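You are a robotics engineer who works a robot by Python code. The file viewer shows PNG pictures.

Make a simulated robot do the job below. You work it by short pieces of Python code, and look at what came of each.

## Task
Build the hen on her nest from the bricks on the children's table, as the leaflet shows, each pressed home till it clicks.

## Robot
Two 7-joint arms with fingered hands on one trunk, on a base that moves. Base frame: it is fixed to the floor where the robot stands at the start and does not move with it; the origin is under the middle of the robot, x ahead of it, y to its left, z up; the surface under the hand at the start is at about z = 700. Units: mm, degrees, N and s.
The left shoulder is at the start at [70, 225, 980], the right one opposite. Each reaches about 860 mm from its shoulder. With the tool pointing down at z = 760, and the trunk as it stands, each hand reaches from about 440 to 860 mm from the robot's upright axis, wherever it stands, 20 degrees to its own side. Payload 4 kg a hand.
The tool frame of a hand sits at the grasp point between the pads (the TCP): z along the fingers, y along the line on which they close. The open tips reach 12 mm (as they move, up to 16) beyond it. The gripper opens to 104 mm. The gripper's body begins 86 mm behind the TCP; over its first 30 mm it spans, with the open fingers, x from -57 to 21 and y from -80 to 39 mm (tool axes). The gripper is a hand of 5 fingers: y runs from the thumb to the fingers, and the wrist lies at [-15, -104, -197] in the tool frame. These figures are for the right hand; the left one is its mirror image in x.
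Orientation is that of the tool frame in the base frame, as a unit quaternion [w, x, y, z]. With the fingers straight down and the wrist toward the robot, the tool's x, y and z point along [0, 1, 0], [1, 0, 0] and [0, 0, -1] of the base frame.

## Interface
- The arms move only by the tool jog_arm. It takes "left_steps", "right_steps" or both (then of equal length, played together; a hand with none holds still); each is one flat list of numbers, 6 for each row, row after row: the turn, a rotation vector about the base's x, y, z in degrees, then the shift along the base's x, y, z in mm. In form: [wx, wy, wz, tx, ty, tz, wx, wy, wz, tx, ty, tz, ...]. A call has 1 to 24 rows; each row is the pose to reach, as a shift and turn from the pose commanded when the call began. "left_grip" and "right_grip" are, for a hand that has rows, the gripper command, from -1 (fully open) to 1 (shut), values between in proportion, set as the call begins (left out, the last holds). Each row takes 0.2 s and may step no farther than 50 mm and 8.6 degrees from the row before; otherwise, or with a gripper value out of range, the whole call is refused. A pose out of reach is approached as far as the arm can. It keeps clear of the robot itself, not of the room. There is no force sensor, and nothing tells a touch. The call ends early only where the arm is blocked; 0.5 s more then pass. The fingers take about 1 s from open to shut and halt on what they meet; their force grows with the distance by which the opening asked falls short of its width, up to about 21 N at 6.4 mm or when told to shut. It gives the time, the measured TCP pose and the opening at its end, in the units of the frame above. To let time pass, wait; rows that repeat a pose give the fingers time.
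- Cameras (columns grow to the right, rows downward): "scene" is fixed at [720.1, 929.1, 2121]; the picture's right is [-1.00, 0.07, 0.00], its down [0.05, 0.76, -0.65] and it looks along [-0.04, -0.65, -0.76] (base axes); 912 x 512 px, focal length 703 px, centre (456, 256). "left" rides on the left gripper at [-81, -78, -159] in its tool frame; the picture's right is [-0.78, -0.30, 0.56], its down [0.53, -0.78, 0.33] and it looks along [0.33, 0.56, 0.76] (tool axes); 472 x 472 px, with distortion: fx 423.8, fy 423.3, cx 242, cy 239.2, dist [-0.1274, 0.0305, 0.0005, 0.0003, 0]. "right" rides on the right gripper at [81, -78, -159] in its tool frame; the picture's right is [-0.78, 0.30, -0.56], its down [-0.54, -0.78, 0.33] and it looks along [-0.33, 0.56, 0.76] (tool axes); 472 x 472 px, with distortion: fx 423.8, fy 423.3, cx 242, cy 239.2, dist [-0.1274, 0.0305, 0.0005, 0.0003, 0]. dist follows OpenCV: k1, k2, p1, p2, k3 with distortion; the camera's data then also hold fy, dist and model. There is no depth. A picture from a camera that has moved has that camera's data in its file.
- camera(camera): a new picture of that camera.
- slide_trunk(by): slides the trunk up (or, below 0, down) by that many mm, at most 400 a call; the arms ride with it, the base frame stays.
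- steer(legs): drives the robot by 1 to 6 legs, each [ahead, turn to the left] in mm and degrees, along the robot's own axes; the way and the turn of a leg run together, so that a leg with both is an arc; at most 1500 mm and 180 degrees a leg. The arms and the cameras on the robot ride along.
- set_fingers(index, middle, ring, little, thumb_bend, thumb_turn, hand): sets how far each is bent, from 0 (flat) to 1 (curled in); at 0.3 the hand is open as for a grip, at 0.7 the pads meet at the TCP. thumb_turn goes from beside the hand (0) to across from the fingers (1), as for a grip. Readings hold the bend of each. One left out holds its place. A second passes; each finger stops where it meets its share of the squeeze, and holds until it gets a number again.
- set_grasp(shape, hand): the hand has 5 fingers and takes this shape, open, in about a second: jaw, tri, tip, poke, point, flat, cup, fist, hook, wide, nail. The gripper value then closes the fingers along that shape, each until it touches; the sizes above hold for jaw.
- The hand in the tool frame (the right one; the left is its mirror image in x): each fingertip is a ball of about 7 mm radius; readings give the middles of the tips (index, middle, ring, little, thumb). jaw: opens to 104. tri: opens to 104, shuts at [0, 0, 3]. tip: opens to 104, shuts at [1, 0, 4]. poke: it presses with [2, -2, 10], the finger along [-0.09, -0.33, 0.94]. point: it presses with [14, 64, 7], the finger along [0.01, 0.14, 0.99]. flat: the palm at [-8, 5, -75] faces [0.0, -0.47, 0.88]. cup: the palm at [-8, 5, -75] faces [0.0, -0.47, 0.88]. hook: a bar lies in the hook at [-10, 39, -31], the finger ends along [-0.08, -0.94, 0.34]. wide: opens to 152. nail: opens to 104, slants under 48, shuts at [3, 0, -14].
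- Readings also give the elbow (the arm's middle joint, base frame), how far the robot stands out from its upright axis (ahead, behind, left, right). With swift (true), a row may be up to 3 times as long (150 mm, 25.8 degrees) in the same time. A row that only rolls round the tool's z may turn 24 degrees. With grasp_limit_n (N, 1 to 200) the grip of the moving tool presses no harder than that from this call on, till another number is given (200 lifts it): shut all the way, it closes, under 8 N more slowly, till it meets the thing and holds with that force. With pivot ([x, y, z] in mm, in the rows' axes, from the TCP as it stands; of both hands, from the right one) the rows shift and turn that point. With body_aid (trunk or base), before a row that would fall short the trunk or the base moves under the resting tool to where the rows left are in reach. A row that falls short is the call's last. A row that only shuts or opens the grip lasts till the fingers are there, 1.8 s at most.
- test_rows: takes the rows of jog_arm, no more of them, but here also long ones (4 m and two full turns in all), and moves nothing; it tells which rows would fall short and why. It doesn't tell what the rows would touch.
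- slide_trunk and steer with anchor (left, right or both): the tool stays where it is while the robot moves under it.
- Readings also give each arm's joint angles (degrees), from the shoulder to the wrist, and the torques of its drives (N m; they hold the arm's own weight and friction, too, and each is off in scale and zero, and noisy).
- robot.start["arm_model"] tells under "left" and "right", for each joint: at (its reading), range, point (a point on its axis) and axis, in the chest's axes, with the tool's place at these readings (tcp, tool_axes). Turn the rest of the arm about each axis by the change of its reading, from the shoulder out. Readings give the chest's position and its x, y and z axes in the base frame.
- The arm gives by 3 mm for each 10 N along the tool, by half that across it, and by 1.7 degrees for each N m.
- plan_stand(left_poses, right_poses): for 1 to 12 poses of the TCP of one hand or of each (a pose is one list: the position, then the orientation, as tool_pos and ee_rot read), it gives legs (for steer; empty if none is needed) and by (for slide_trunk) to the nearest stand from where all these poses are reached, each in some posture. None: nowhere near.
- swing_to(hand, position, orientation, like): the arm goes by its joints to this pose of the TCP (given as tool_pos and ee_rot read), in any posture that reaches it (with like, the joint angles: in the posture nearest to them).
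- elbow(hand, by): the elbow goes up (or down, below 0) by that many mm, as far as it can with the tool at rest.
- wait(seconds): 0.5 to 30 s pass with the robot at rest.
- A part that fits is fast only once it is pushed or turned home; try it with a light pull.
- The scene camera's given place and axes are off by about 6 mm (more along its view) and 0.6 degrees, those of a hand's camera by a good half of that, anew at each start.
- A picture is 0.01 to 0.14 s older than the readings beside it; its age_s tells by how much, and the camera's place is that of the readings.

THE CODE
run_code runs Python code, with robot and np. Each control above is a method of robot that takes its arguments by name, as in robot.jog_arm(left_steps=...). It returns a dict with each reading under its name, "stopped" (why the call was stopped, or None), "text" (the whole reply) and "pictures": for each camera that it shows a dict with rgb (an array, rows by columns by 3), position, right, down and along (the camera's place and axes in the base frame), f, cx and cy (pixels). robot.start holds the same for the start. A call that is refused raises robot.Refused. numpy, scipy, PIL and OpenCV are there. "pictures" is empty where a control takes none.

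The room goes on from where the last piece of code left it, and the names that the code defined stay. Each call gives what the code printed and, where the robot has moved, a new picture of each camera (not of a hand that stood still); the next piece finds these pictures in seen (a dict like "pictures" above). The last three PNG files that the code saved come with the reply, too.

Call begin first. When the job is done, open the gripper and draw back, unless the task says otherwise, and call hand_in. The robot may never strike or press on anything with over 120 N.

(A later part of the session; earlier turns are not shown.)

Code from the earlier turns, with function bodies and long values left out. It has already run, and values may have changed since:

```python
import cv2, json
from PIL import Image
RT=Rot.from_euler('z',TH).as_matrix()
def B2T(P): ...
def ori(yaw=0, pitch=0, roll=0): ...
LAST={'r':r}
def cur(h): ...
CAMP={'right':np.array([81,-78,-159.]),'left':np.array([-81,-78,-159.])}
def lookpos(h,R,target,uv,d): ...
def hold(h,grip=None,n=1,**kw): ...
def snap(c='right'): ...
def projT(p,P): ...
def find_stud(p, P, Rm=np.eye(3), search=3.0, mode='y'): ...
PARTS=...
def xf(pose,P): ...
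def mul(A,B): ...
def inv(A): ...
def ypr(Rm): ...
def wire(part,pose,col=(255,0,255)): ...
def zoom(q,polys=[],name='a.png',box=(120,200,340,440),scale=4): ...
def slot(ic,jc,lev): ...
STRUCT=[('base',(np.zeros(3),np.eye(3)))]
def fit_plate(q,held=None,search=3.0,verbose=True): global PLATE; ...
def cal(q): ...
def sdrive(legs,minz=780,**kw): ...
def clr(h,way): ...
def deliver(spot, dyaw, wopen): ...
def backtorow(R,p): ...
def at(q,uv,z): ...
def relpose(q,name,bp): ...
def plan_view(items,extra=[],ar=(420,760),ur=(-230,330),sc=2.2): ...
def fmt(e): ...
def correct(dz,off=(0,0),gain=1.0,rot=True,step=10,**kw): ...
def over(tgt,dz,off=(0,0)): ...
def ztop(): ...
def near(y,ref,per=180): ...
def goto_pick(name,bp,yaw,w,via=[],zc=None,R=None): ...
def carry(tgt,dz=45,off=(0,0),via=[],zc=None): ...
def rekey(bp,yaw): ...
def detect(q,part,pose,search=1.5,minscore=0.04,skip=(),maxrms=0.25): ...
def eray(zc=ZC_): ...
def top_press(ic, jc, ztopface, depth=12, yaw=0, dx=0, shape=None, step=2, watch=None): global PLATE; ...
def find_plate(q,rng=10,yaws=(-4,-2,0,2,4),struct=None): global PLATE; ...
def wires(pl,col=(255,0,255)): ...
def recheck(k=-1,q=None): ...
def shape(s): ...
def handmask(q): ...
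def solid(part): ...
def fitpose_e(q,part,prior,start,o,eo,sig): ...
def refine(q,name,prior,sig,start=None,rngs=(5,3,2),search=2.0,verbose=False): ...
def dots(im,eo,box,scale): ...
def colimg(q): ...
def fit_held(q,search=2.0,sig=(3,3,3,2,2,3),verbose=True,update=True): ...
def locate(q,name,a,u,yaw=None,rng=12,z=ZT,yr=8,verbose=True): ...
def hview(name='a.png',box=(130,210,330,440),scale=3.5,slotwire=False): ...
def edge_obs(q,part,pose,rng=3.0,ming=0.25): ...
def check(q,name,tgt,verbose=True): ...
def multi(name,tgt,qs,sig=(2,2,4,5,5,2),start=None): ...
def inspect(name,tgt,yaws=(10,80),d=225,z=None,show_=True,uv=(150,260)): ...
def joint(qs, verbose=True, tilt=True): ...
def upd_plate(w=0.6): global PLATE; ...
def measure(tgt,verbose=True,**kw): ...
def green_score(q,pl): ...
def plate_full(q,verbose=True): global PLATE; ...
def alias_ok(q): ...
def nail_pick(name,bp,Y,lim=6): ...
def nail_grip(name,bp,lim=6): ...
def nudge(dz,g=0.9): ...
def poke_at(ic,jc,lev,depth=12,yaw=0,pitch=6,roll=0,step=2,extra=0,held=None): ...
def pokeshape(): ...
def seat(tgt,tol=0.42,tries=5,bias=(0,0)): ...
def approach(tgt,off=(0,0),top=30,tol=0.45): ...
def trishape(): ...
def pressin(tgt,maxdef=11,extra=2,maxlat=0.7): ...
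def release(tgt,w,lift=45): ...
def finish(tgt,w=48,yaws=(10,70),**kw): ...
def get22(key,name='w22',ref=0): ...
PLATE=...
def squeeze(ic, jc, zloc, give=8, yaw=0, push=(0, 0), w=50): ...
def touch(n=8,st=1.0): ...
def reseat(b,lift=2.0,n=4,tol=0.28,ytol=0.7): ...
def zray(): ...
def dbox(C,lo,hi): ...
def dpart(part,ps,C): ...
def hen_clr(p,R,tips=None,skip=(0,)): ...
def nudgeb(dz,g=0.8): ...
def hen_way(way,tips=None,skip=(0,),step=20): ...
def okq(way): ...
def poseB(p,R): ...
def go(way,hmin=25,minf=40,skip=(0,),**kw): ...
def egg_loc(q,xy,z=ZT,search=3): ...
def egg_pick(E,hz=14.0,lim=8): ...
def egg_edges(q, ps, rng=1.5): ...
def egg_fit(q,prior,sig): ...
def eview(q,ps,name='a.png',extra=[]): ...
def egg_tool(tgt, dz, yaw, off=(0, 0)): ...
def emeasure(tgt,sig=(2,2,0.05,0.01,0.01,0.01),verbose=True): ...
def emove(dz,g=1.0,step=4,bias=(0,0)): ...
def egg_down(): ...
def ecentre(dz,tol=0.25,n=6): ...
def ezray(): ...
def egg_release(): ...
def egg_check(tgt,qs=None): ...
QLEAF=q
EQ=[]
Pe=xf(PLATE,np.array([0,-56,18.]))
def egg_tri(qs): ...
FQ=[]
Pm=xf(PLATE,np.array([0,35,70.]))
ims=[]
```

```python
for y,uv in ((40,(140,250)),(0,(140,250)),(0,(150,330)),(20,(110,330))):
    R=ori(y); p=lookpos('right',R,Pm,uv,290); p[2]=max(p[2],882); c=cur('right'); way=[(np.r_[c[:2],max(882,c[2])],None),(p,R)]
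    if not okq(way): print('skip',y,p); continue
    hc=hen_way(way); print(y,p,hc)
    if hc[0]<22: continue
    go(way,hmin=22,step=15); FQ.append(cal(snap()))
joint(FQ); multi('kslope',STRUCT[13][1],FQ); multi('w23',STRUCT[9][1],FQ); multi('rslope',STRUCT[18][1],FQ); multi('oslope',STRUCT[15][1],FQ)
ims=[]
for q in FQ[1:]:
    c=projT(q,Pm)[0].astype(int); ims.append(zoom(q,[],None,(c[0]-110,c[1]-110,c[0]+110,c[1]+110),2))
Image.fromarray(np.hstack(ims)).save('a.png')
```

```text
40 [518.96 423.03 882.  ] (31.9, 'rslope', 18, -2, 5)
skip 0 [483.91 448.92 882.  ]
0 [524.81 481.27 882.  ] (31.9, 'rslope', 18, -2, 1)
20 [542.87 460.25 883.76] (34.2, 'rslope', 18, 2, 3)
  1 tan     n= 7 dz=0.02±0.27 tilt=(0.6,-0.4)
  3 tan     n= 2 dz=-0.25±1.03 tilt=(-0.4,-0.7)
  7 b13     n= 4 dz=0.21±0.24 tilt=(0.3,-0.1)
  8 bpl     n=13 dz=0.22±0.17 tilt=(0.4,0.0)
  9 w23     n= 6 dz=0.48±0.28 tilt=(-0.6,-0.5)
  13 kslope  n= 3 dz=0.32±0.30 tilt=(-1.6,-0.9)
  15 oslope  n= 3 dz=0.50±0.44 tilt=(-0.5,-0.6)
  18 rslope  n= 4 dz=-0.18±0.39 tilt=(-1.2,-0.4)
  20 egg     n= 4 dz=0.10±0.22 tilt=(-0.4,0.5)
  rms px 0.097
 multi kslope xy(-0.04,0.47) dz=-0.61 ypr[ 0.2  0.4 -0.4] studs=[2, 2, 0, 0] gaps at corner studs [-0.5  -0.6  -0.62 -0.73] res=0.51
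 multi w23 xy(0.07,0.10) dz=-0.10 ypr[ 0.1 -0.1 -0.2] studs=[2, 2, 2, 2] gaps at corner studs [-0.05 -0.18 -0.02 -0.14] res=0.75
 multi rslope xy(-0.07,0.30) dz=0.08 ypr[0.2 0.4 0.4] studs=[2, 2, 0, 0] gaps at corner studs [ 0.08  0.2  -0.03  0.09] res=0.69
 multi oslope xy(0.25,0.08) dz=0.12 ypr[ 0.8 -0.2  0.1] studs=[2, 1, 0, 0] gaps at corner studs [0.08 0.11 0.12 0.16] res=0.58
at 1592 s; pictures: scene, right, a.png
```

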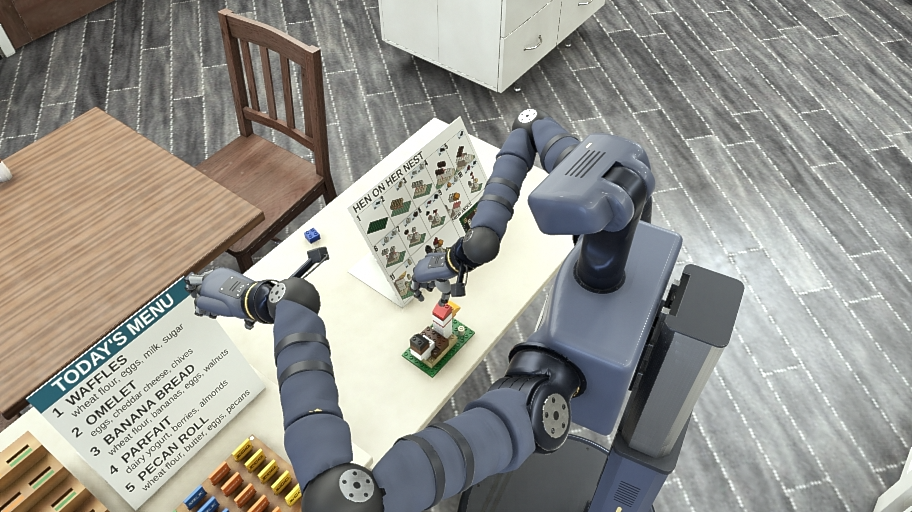

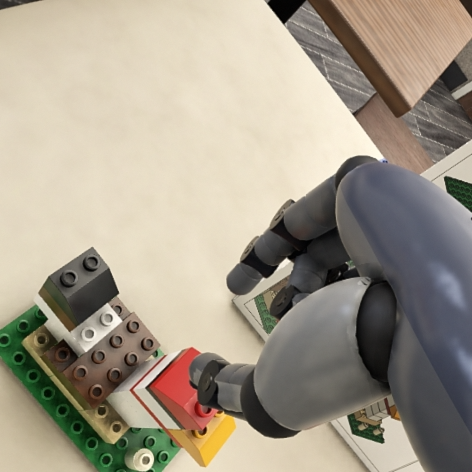

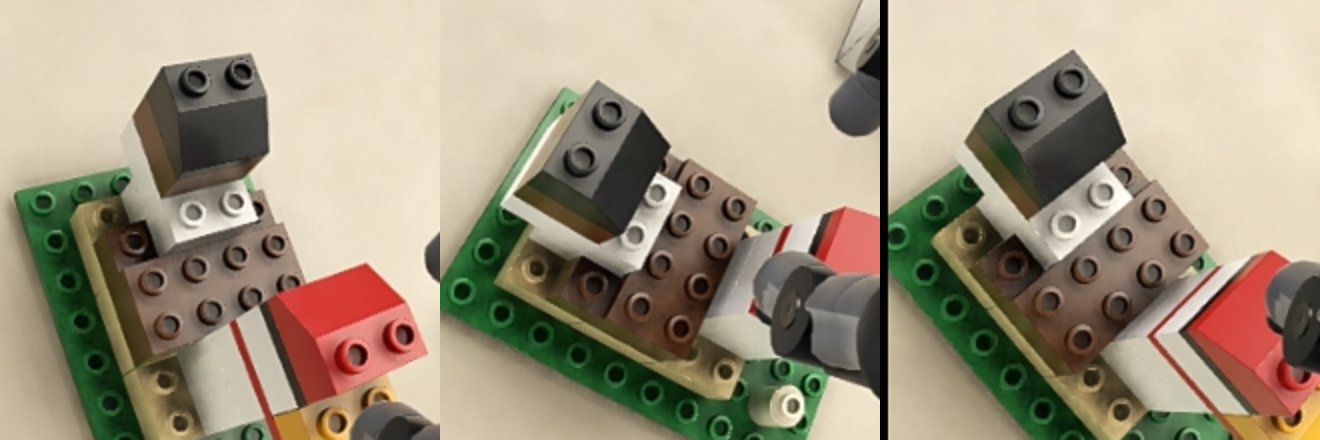

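```python
go([(np.r_[560,460,905],ori(25))],hmin=22,step=12)
sdrive([[-220,0]],minz=880)
print(cur('right'))
Pm=xf(PLATE,np.array([-16,5,62.]))
for y,pt,rl in ((25,45,0),(25,40,15),(15,45,25),(10,40,30),(30,50,0)):
    R=ori(y,pt,rl); p=lookpos('right',R,Pm,(140,170),310); cam=p+RT.T@R@CAMP['right']; way=[(np.r_[p[:2],880],R),(p,R)]
    print((y,pt,rl),p,cam,okq(way),clr('right',way),hen_way(way))
```

```text
{'leaf': 164, 'lowest_over_table': 895, 'over_counter': 1152, 'legs': 153, 'end': (-87, 442, 9.8)}
stop None base T [-82.23 444.89] hd 10.1
[348.06 424.57 904.7 ]
(25, 45, 0) [421.02 339.66 752.81] [234.9  342.25 810.09] True ((213.3, 1, 11, 12), (175.7, 18, 11)) (69.9, 'oslope', 15, 7, 12)
(25, 40, 15) [441.1  325.35 750.08] [269.59 286.29 833.65] True ((187.8, 1, 11, 12), (132.8, 18, 11)) (56.2, 'oslope', 15, 7, 13)
(15, 45, 25) [434.89 333.42 728.04] [258.21 292.51 798.99] True ((187.6, 1, 13, 14), (126.0, 18, 13)) (60.9, 'egg', 20, -2, 14)
(10, 40, 30) [428.33 337.32 731.52] [258.3  297.85 817.89] True ((190.8, 1, 12, 13), (135.4, 18, 12)) (63.1, 'egg', 20, -2, 14)
(30, 50, 0) [432.58 332.16 740.81] [243.18 316.34 783.26] True ((202.1, 1, 12, 13), (148.3, 18, 12)) (67.1, 'egg', 20, -2, 13)
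at 1595 s; pictures: scene, right, left
```

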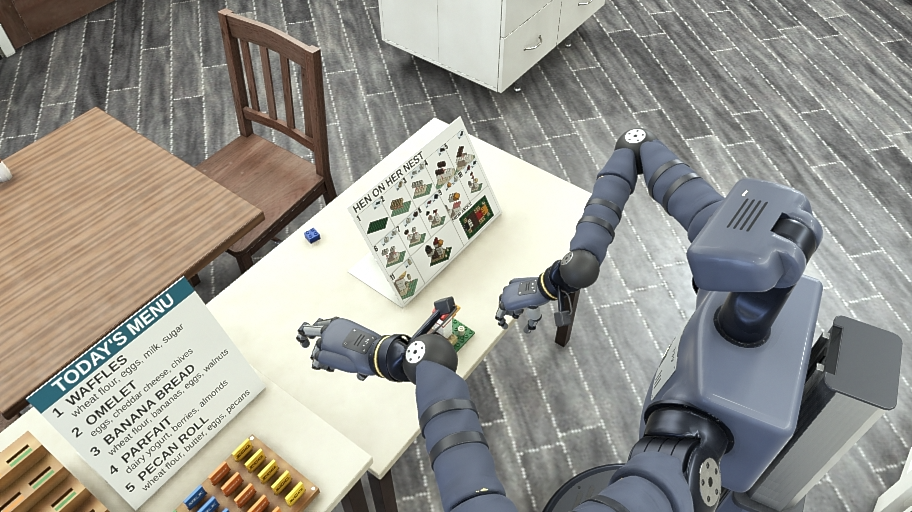

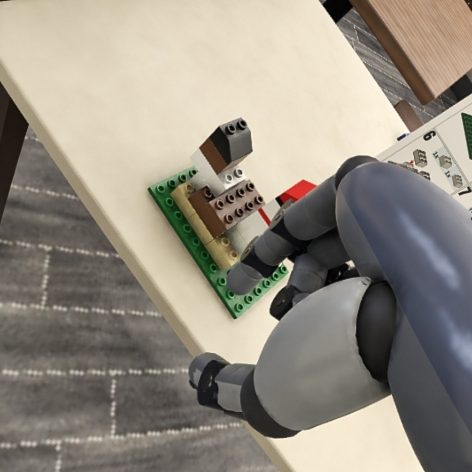

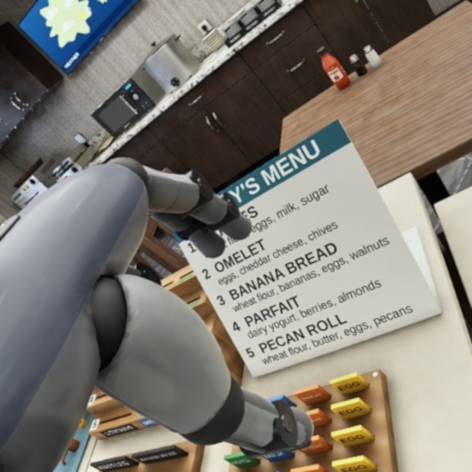

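```python
R=ori(8,45,0); p=lookpos('right',R,Pm,(140,170),315); way=[(np.r_[380,p[1],880],R),(np.r_[385,p[1],p[2]+20],R),(p,R)]
print(p,p+RT.T@R@CAMP['right'],okq(way),hen_way(way)); go(way,hmin=45,step=20)
q=cal(snap()); QS=q
# rectified side view: virtual level camera looking at the hen
C=B2T(q['position']); f=(Pm-C)/np.linalg.norm(Pm-C); rgt=np.cross(f,[0,0,1]); rgt/=np.linalg.norm(rgt); dn=np.cross(f,rgt)
xs,ys=np.meshgrid(np.linspace(-95,95,1140),np.linspace(-85,80,990)); Pw=Pm+xs[...,None]*rgt+ys[...,None]*dn
uv=projT(q,Pw.reshape(-1,3)).reshape(990,1140,2).astype(np.float32)
im=cv2.remap(q['rgb'],uv[...,0],uv[...,1],cv2.INTER_CUBIC); Image.fromarray(im).save('a.png')
```

```text
[386.73 373.16 753.59] [209.5  430.04 810.87] True (93.8, 'oslope', 15, 6, 13)
at 1598 s; pictures: scene, right, a.png
```

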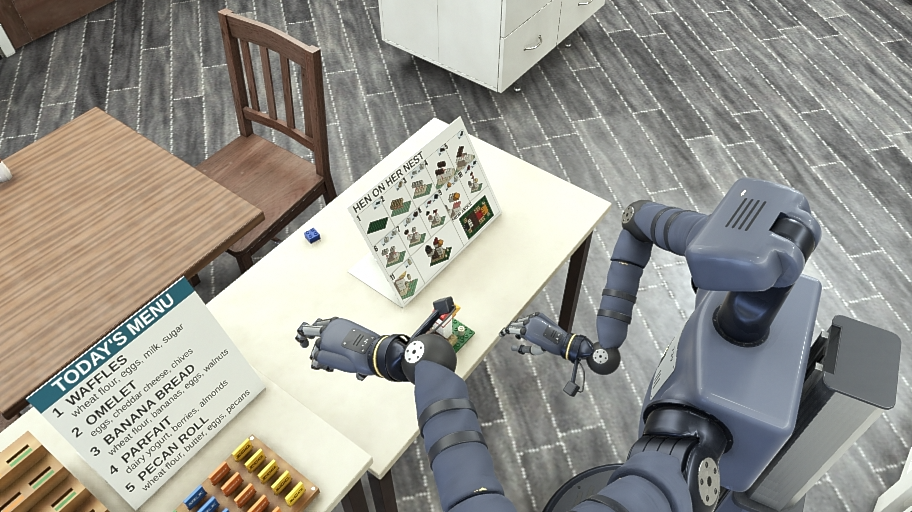

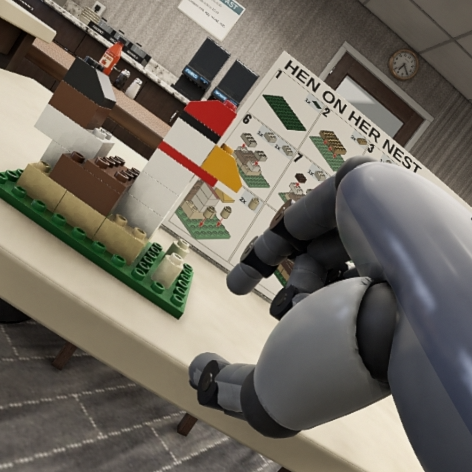

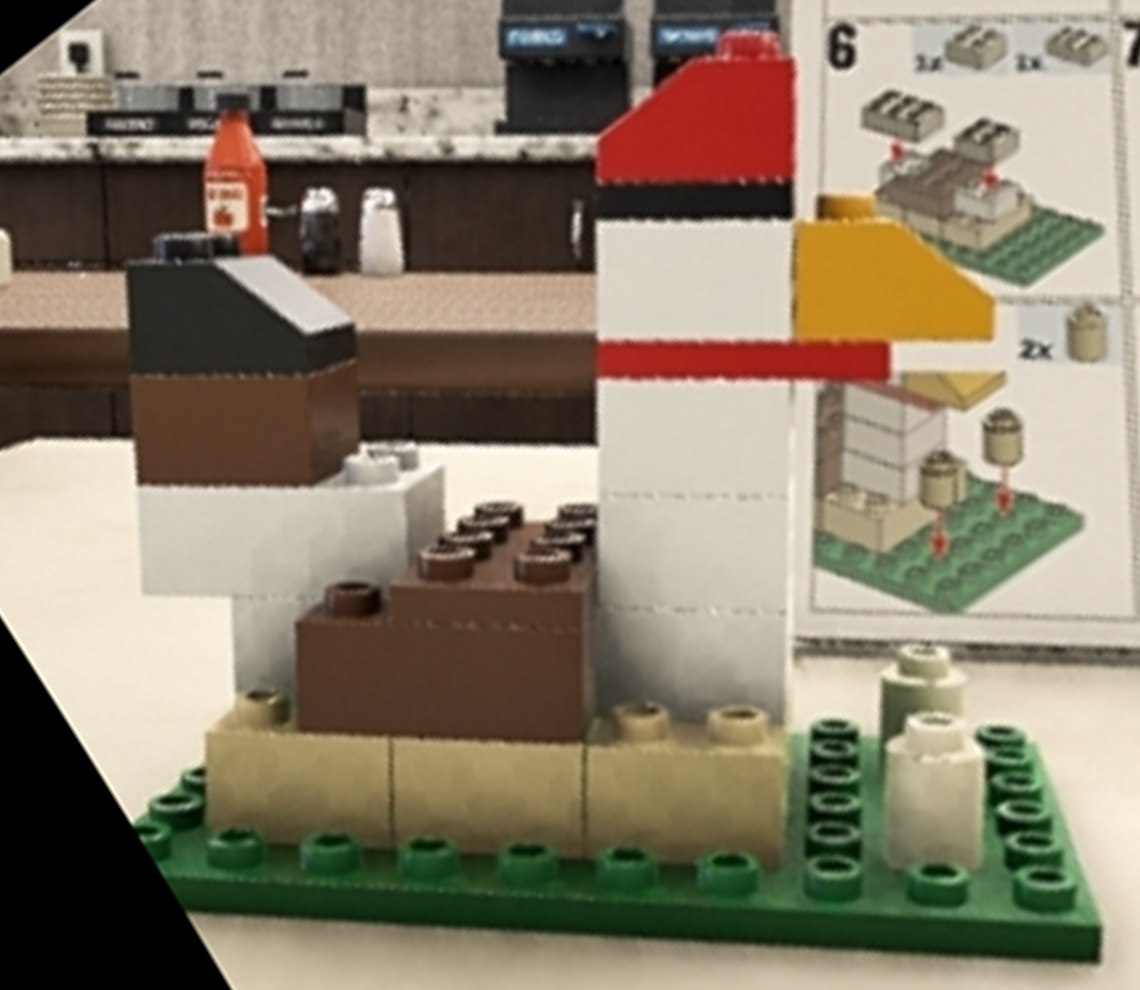

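```python
zoom(QLEAF,[],'a.png',(150,0,330,150),6)
go([(np.r_[360,360,790],None),(np.r_[340,330,880],ori(10,35))],hmin=45,step=20)
r=hold('right',-1); r=robot.wait(seconds=2); LAST['r']=r
print(B2T(r['right_tool_pos']),r['right_width'],B2T(r['left_tool_pos']),r['left_width'])
q=cal(snap()); pl=fit_plate(QS); print(PLATE[0],ypr(PLATE[1]))
```

```text
[341.15 332.27 878.5 ] 97.3 [ 453.5   808.15 1183.5 ] 84.0
 plate [534.41 449.39 700.53] ypr[-2.48 -0.11  0.06] n=12 rms=0.14
[535.47 449.15 700.  ] [-2.51  0.    0.  ]
at 1608 s; pictures: scene, right, a.png
```

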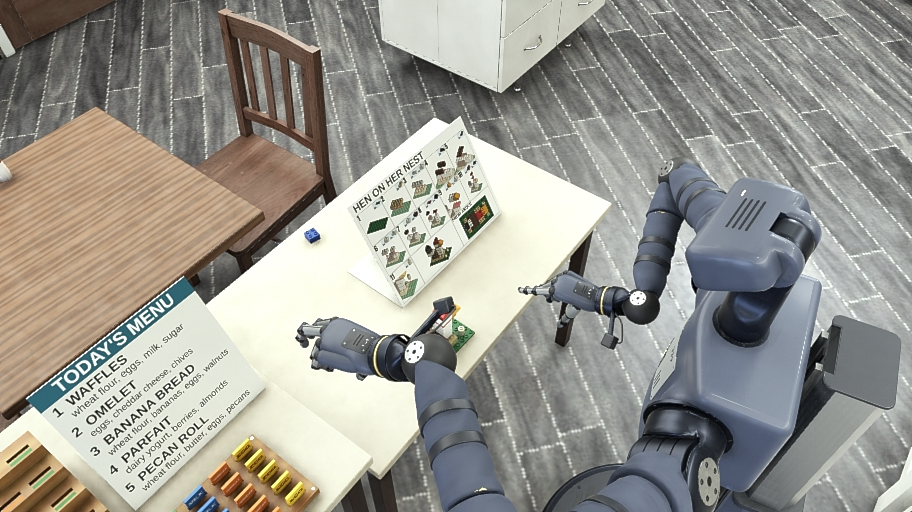

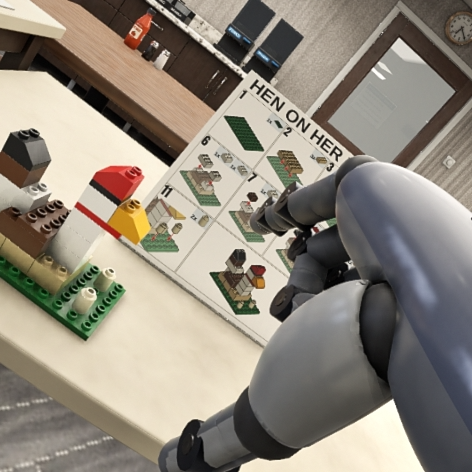

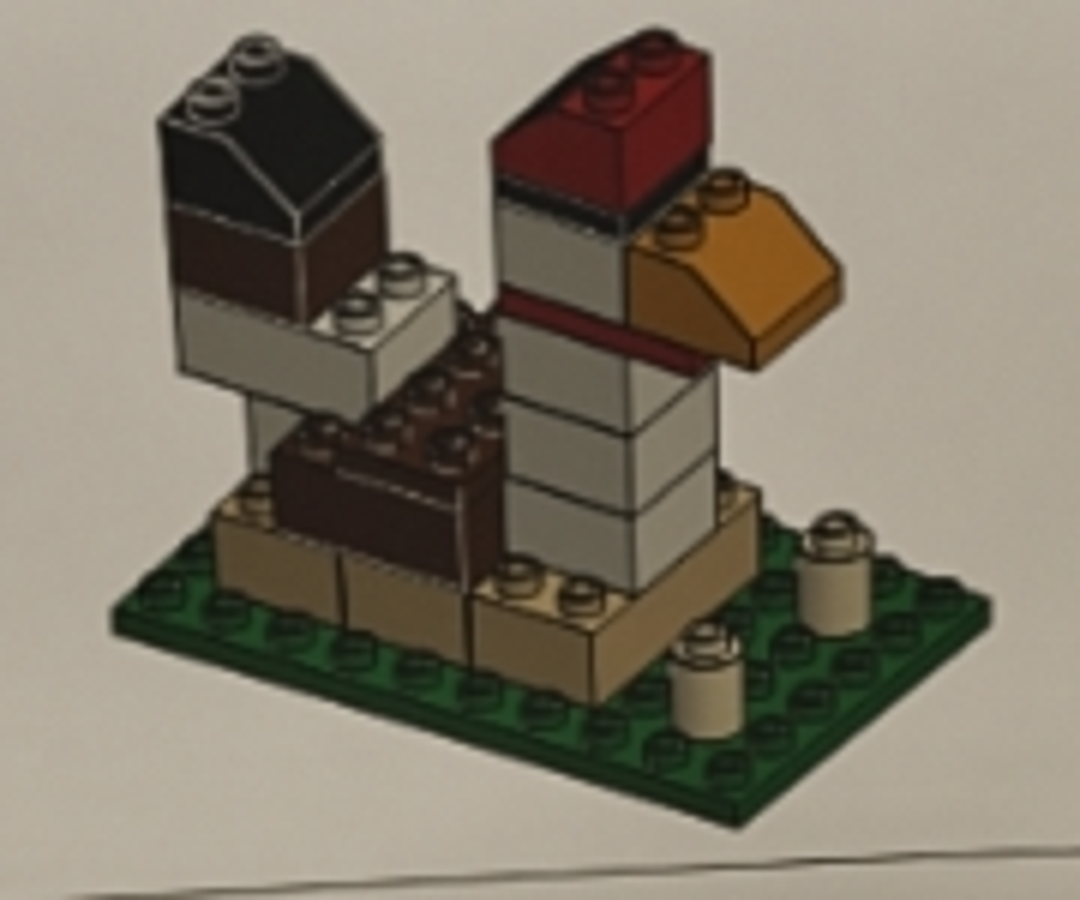

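Request:
hand_in()

```text
Handed in.
```

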